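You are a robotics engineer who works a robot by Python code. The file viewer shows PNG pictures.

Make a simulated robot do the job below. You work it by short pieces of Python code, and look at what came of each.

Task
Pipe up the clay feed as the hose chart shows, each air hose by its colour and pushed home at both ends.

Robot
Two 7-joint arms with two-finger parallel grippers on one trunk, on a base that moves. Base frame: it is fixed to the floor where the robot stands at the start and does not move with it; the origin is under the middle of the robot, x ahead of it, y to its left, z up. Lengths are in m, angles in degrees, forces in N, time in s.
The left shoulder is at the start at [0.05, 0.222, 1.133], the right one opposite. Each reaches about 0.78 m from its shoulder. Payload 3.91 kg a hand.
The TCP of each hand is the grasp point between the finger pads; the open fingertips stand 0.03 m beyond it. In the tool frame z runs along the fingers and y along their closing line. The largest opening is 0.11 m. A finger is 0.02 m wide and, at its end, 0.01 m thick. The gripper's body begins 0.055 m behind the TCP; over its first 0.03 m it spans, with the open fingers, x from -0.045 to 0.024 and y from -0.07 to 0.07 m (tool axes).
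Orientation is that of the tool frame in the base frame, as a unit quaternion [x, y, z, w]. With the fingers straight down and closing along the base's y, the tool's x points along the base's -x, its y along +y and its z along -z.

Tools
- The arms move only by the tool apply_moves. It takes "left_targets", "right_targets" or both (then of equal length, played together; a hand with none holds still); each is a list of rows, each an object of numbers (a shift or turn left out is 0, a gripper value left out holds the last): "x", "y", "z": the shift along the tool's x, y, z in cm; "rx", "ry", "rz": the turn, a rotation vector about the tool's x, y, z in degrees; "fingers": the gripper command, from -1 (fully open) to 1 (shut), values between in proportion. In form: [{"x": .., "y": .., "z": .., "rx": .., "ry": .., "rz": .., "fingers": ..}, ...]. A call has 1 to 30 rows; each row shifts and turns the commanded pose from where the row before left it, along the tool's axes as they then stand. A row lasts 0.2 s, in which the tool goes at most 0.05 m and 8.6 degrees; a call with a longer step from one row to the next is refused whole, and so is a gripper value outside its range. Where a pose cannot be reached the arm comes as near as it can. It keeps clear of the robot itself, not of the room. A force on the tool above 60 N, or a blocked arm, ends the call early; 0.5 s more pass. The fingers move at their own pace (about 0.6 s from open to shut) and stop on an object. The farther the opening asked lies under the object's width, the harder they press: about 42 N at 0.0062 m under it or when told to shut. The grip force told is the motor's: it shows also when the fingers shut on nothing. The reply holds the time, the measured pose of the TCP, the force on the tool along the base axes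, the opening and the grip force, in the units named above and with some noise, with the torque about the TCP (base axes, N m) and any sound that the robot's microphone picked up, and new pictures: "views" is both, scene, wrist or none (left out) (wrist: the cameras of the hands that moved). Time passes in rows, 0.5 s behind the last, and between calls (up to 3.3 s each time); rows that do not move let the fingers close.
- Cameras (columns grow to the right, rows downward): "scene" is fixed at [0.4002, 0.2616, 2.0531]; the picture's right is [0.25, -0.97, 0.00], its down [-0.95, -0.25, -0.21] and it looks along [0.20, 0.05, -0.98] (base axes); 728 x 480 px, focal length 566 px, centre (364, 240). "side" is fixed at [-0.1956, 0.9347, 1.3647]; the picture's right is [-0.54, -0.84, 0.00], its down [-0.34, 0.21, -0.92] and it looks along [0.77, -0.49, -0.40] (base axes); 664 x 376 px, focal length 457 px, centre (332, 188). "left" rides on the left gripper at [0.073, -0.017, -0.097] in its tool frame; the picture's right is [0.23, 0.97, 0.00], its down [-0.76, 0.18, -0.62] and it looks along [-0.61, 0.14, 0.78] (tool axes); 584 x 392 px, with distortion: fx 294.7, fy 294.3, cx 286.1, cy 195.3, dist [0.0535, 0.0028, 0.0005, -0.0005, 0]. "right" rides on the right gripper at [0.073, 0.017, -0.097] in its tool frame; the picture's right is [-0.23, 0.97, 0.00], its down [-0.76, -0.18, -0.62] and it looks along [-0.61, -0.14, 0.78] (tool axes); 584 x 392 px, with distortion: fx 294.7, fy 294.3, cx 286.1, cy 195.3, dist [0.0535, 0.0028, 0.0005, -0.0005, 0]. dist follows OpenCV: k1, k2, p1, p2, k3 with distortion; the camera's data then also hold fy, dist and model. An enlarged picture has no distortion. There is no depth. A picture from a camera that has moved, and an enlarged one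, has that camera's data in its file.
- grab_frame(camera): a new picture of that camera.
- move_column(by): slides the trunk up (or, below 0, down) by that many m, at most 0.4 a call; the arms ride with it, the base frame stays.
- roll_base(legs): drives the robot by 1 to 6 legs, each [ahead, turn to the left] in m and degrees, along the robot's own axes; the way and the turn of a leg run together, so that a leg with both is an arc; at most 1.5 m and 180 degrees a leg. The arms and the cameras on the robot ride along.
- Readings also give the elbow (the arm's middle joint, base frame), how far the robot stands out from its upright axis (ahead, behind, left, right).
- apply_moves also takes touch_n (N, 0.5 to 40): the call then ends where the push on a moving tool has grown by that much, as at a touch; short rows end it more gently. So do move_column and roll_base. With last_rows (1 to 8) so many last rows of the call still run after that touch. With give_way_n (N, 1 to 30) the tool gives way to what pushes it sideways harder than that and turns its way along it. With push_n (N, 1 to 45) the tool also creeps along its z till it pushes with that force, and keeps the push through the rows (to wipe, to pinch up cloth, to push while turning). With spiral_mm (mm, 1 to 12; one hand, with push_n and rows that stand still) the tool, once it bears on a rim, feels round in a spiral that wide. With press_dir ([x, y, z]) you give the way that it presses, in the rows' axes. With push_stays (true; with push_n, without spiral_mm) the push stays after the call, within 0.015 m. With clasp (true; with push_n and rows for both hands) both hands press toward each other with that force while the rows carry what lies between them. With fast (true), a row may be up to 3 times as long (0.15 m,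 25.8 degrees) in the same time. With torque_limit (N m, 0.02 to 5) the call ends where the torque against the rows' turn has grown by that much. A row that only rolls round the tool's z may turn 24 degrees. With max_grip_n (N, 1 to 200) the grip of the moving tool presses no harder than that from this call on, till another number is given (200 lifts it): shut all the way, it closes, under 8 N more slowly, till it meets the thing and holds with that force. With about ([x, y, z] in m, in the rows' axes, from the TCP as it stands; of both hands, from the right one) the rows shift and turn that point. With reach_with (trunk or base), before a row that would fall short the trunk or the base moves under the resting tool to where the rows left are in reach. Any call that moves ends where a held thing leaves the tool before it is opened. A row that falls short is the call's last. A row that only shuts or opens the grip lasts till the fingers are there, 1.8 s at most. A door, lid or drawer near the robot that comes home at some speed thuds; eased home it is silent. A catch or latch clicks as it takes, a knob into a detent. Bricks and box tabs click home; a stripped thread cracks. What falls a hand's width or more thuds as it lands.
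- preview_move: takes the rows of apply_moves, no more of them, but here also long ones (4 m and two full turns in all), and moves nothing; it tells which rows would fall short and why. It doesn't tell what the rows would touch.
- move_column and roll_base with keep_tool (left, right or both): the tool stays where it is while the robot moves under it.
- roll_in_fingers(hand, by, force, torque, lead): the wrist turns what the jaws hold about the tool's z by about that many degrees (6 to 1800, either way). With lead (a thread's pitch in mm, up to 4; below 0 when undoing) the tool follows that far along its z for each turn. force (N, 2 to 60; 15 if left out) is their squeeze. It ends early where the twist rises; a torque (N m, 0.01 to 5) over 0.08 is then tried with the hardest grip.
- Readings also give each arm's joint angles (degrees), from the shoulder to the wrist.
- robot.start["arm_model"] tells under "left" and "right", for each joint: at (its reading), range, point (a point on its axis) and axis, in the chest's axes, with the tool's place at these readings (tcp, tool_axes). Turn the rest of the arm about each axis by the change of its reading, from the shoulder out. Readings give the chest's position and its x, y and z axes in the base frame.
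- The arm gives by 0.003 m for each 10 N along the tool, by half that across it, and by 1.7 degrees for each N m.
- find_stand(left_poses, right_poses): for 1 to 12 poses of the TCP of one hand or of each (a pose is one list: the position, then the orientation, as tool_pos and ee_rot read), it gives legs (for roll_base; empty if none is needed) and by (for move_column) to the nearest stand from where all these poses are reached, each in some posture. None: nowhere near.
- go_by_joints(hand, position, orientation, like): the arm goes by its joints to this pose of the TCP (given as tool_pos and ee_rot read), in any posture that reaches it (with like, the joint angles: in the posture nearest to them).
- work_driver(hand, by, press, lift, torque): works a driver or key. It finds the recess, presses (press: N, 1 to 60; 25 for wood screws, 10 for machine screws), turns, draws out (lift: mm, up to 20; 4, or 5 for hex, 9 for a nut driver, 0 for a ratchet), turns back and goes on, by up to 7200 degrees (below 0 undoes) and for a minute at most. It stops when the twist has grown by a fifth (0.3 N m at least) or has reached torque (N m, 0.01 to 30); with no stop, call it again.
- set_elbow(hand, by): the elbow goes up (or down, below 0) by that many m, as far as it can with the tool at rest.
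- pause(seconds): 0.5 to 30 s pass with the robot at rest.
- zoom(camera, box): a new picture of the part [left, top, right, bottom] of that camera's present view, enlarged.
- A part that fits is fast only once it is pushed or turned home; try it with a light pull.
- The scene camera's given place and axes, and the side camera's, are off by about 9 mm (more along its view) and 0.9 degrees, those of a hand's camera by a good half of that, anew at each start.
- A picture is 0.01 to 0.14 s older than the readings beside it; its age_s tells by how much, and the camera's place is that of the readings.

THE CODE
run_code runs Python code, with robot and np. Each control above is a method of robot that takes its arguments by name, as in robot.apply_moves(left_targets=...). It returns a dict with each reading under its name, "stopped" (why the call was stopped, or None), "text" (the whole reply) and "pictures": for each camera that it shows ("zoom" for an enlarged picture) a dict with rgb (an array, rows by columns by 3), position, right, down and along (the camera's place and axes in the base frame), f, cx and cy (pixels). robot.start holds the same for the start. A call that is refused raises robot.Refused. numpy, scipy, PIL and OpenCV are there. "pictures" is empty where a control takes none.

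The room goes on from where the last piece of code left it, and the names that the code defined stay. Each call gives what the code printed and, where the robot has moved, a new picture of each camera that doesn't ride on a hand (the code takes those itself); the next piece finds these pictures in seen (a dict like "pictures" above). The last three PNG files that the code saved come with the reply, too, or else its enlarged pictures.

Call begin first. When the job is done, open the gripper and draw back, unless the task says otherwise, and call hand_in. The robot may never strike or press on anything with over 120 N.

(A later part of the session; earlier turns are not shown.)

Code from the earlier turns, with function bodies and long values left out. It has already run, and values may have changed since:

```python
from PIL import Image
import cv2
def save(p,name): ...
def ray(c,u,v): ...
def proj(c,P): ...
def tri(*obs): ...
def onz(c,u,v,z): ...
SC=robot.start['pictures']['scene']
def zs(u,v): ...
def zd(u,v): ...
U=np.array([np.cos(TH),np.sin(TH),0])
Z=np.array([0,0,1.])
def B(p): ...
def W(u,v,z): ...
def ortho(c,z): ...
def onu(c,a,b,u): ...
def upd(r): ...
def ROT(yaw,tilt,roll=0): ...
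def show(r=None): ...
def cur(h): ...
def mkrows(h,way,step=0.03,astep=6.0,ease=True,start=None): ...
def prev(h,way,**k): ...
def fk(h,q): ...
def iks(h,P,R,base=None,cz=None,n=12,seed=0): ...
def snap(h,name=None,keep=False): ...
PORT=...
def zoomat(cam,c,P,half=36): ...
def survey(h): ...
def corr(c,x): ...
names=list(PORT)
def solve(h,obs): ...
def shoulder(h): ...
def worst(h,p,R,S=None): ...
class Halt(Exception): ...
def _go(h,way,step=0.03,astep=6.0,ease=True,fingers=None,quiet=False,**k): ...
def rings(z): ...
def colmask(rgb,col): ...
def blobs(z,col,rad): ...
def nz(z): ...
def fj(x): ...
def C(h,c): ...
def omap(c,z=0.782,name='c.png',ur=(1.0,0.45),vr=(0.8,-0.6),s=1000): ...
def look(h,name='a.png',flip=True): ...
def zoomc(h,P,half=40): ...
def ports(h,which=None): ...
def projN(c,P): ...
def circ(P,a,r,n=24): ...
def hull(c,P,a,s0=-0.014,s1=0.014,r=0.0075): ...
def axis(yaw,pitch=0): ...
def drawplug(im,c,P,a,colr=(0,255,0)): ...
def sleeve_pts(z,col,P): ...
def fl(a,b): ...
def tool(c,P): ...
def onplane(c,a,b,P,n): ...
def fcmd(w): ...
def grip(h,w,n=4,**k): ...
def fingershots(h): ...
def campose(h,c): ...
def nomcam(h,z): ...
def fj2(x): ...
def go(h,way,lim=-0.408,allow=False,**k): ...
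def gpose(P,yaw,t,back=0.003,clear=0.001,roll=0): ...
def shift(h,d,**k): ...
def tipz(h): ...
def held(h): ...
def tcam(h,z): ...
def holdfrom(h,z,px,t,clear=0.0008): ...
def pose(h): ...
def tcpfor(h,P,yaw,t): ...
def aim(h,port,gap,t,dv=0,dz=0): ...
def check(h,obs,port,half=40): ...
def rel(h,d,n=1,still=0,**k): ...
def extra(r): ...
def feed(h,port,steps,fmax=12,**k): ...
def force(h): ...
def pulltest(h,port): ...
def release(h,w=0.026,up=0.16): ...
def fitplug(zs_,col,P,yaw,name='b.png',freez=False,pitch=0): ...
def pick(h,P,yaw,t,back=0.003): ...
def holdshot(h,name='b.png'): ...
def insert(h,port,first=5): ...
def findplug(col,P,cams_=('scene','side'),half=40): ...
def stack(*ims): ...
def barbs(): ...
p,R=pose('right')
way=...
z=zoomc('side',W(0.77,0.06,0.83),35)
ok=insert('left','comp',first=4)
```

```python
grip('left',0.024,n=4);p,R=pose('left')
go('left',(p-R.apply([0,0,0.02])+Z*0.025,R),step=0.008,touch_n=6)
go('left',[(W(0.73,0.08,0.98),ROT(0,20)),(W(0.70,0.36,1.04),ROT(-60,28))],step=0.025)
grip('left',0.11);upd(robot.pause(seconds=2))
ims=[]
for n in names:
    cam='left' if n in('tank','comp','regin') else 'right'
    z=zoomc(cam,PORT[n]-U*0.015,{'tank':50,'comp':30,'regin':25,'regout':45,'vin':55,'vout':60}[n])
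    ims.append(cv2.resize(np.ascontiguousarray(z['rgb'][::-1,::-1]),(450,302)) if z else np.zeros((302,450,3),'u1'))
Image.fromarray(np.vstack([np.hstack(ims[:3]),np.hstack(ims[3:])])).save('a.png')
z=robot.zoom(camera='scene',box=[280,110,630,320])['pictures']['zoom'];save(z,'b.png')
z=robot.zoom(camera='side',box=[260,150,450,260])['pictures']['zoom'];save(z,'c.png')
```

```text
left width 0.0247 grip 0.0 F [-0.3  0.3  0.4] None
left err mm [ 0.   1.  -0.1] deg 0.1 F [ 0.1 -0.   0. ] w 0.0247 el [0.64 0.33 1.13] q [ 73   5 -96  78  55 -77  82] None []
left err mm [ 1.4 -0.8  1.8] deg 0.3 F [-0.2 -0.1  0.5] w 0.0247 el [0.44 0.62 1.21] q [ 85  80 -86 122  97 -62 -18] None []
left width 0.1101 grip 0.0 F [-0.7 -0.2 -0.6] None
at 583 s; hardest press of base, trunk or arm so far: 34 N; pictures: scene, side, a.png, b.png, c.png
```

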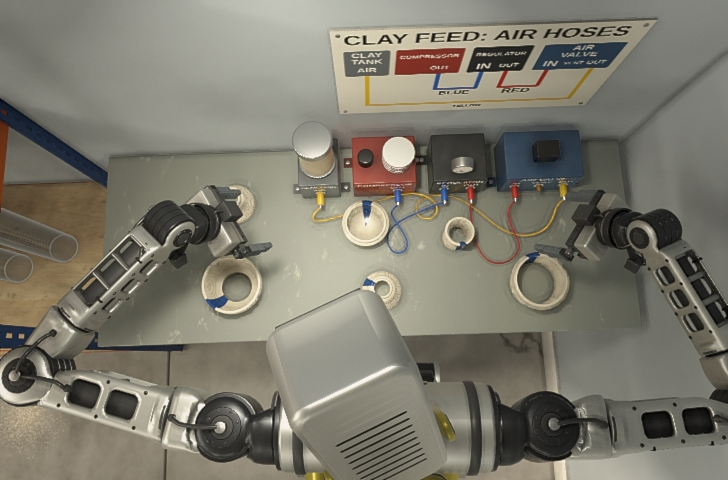

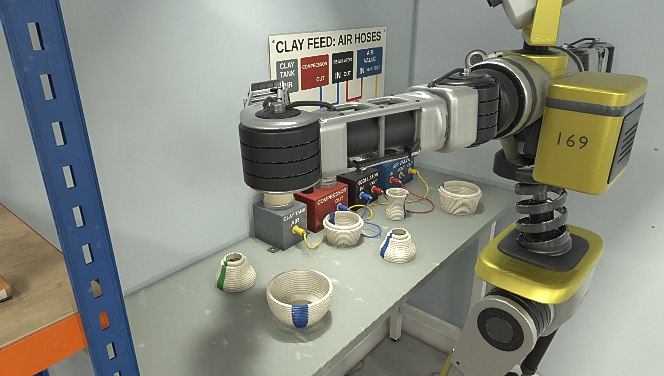

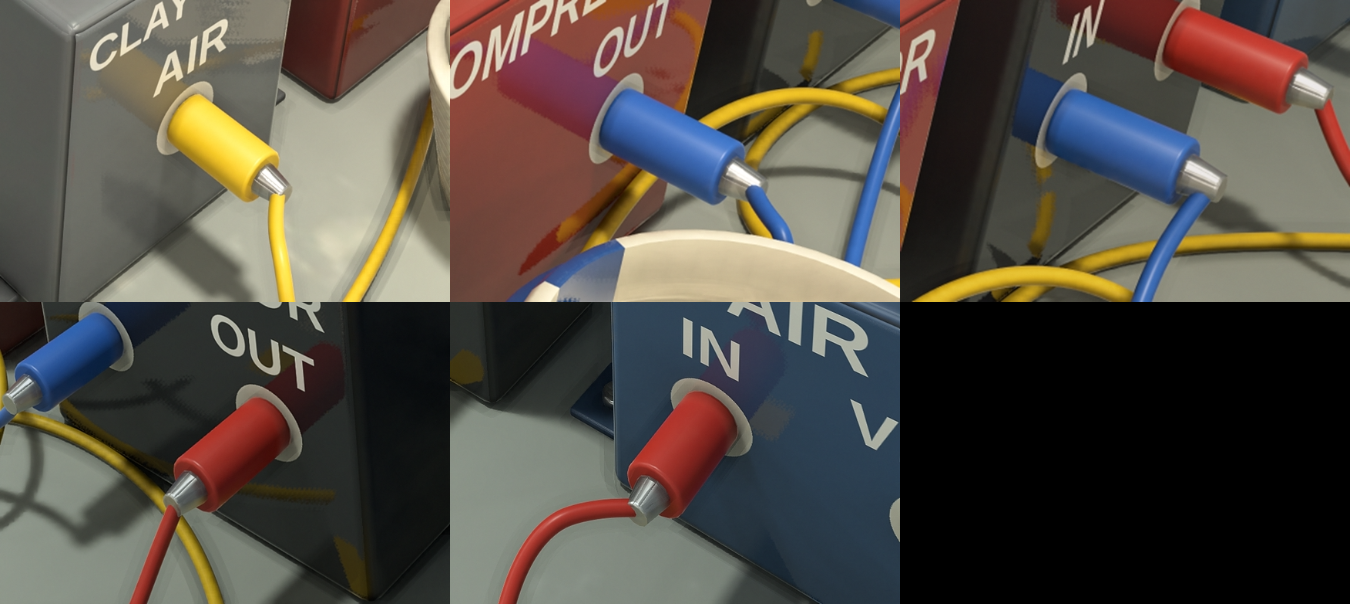

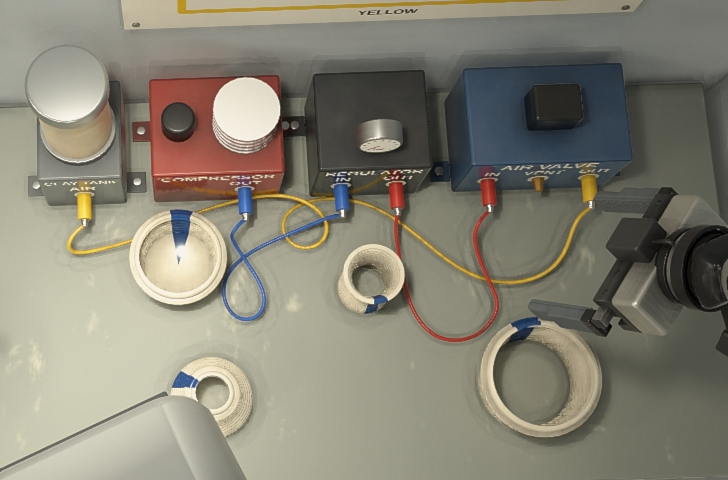

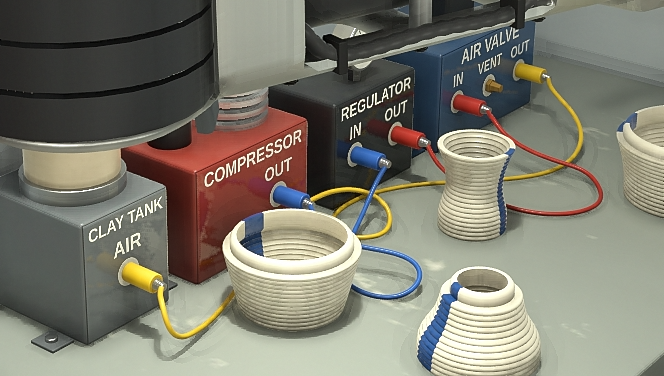

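```python
r=upd(robot.roll_base(legs=[[-0.24,0]]));show();print(extra(r))
upd(robot.pause(seconds=3))
now=robot.grab_frame(camera='scene')['pictures']['scene']
a_=SC['rgb'][110:350,0:660];b_=now['rgb'][110:350,0:660]
d_=np.clip(np.abs(a_.astype(int)-b_.astype(int))*3,0,255).astype('u1')
Image.fromarray(cv2.resize(np.vstack([b_,d_]),None,fx=1.8,fy=1.8,interpolation=cv2.INTER_CUBIC)).save('a.png')
z=robot.zoom(camera='scene',box=[500,165,590,225])['pictures']['zoom'];save(z,'b.png')
```

```text
left B [0.4654 0.3691 1.0419] yaw -60.1 tilt 28.0 roll 0.0 F [-0.6  0.8  0.3] w 0.1101 g 0.0 q [85.0, 80.3, -86.5, 122.5, 96.9, -62.4, -18.4] el [0.199 0.627 1.213]
right B [ 0.4472 -0.2287  1.0309] yaw 55.1 tilt 29.9 roll -0.2 F [-0.   0.3 -0.1] w 0.1101 g 0.2 q [78.6, 90.0, -82.9, 114.4, 105.8, -61.3, -37.6] el [ 0.121 -0.396  1.217]
base [0.0653 0.1228] 15.2 chest z 1.2186 stopped None t 585.3
[]
at 588 s; hardest press of base, trunk or arm so far: 34 N; pictures: scene, side, a.png, b.png
```

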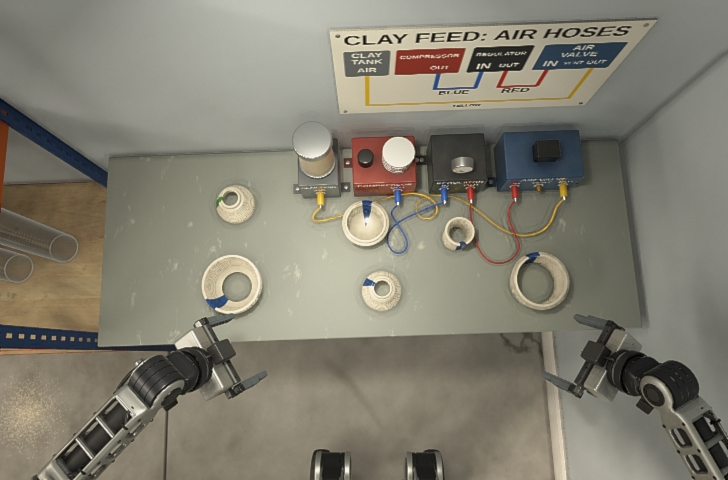

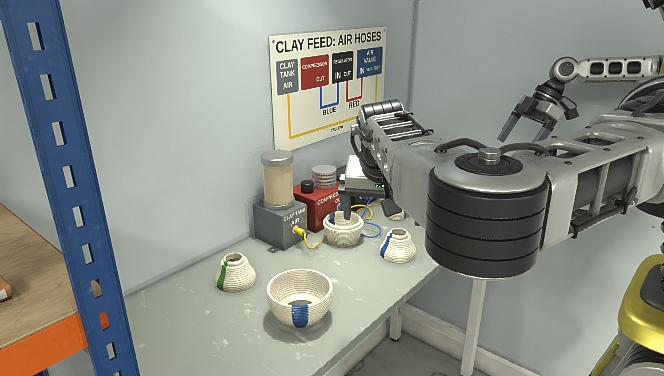

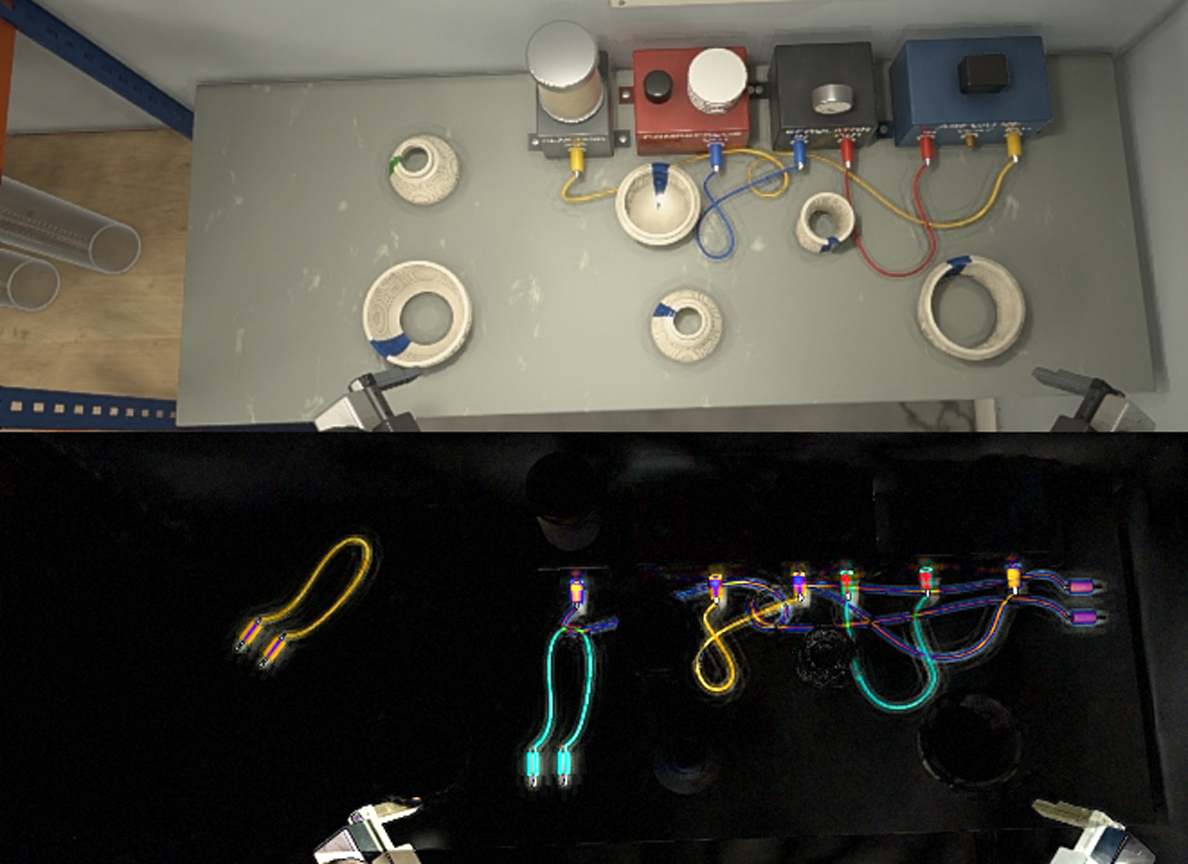

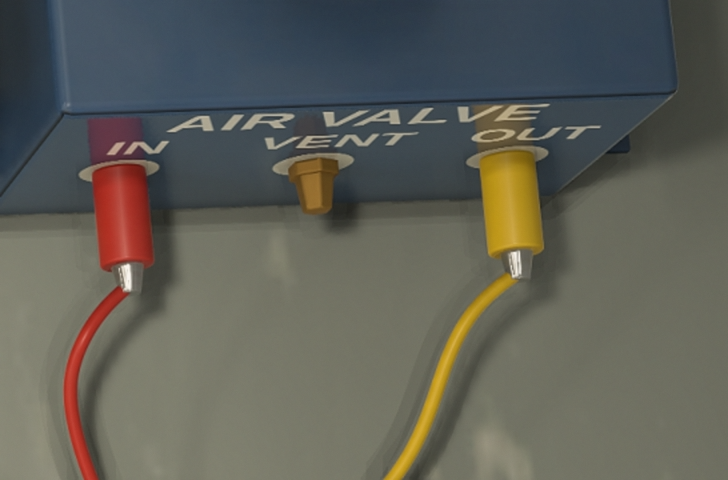

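Request:
hand_in()

```text
Handed in.
```

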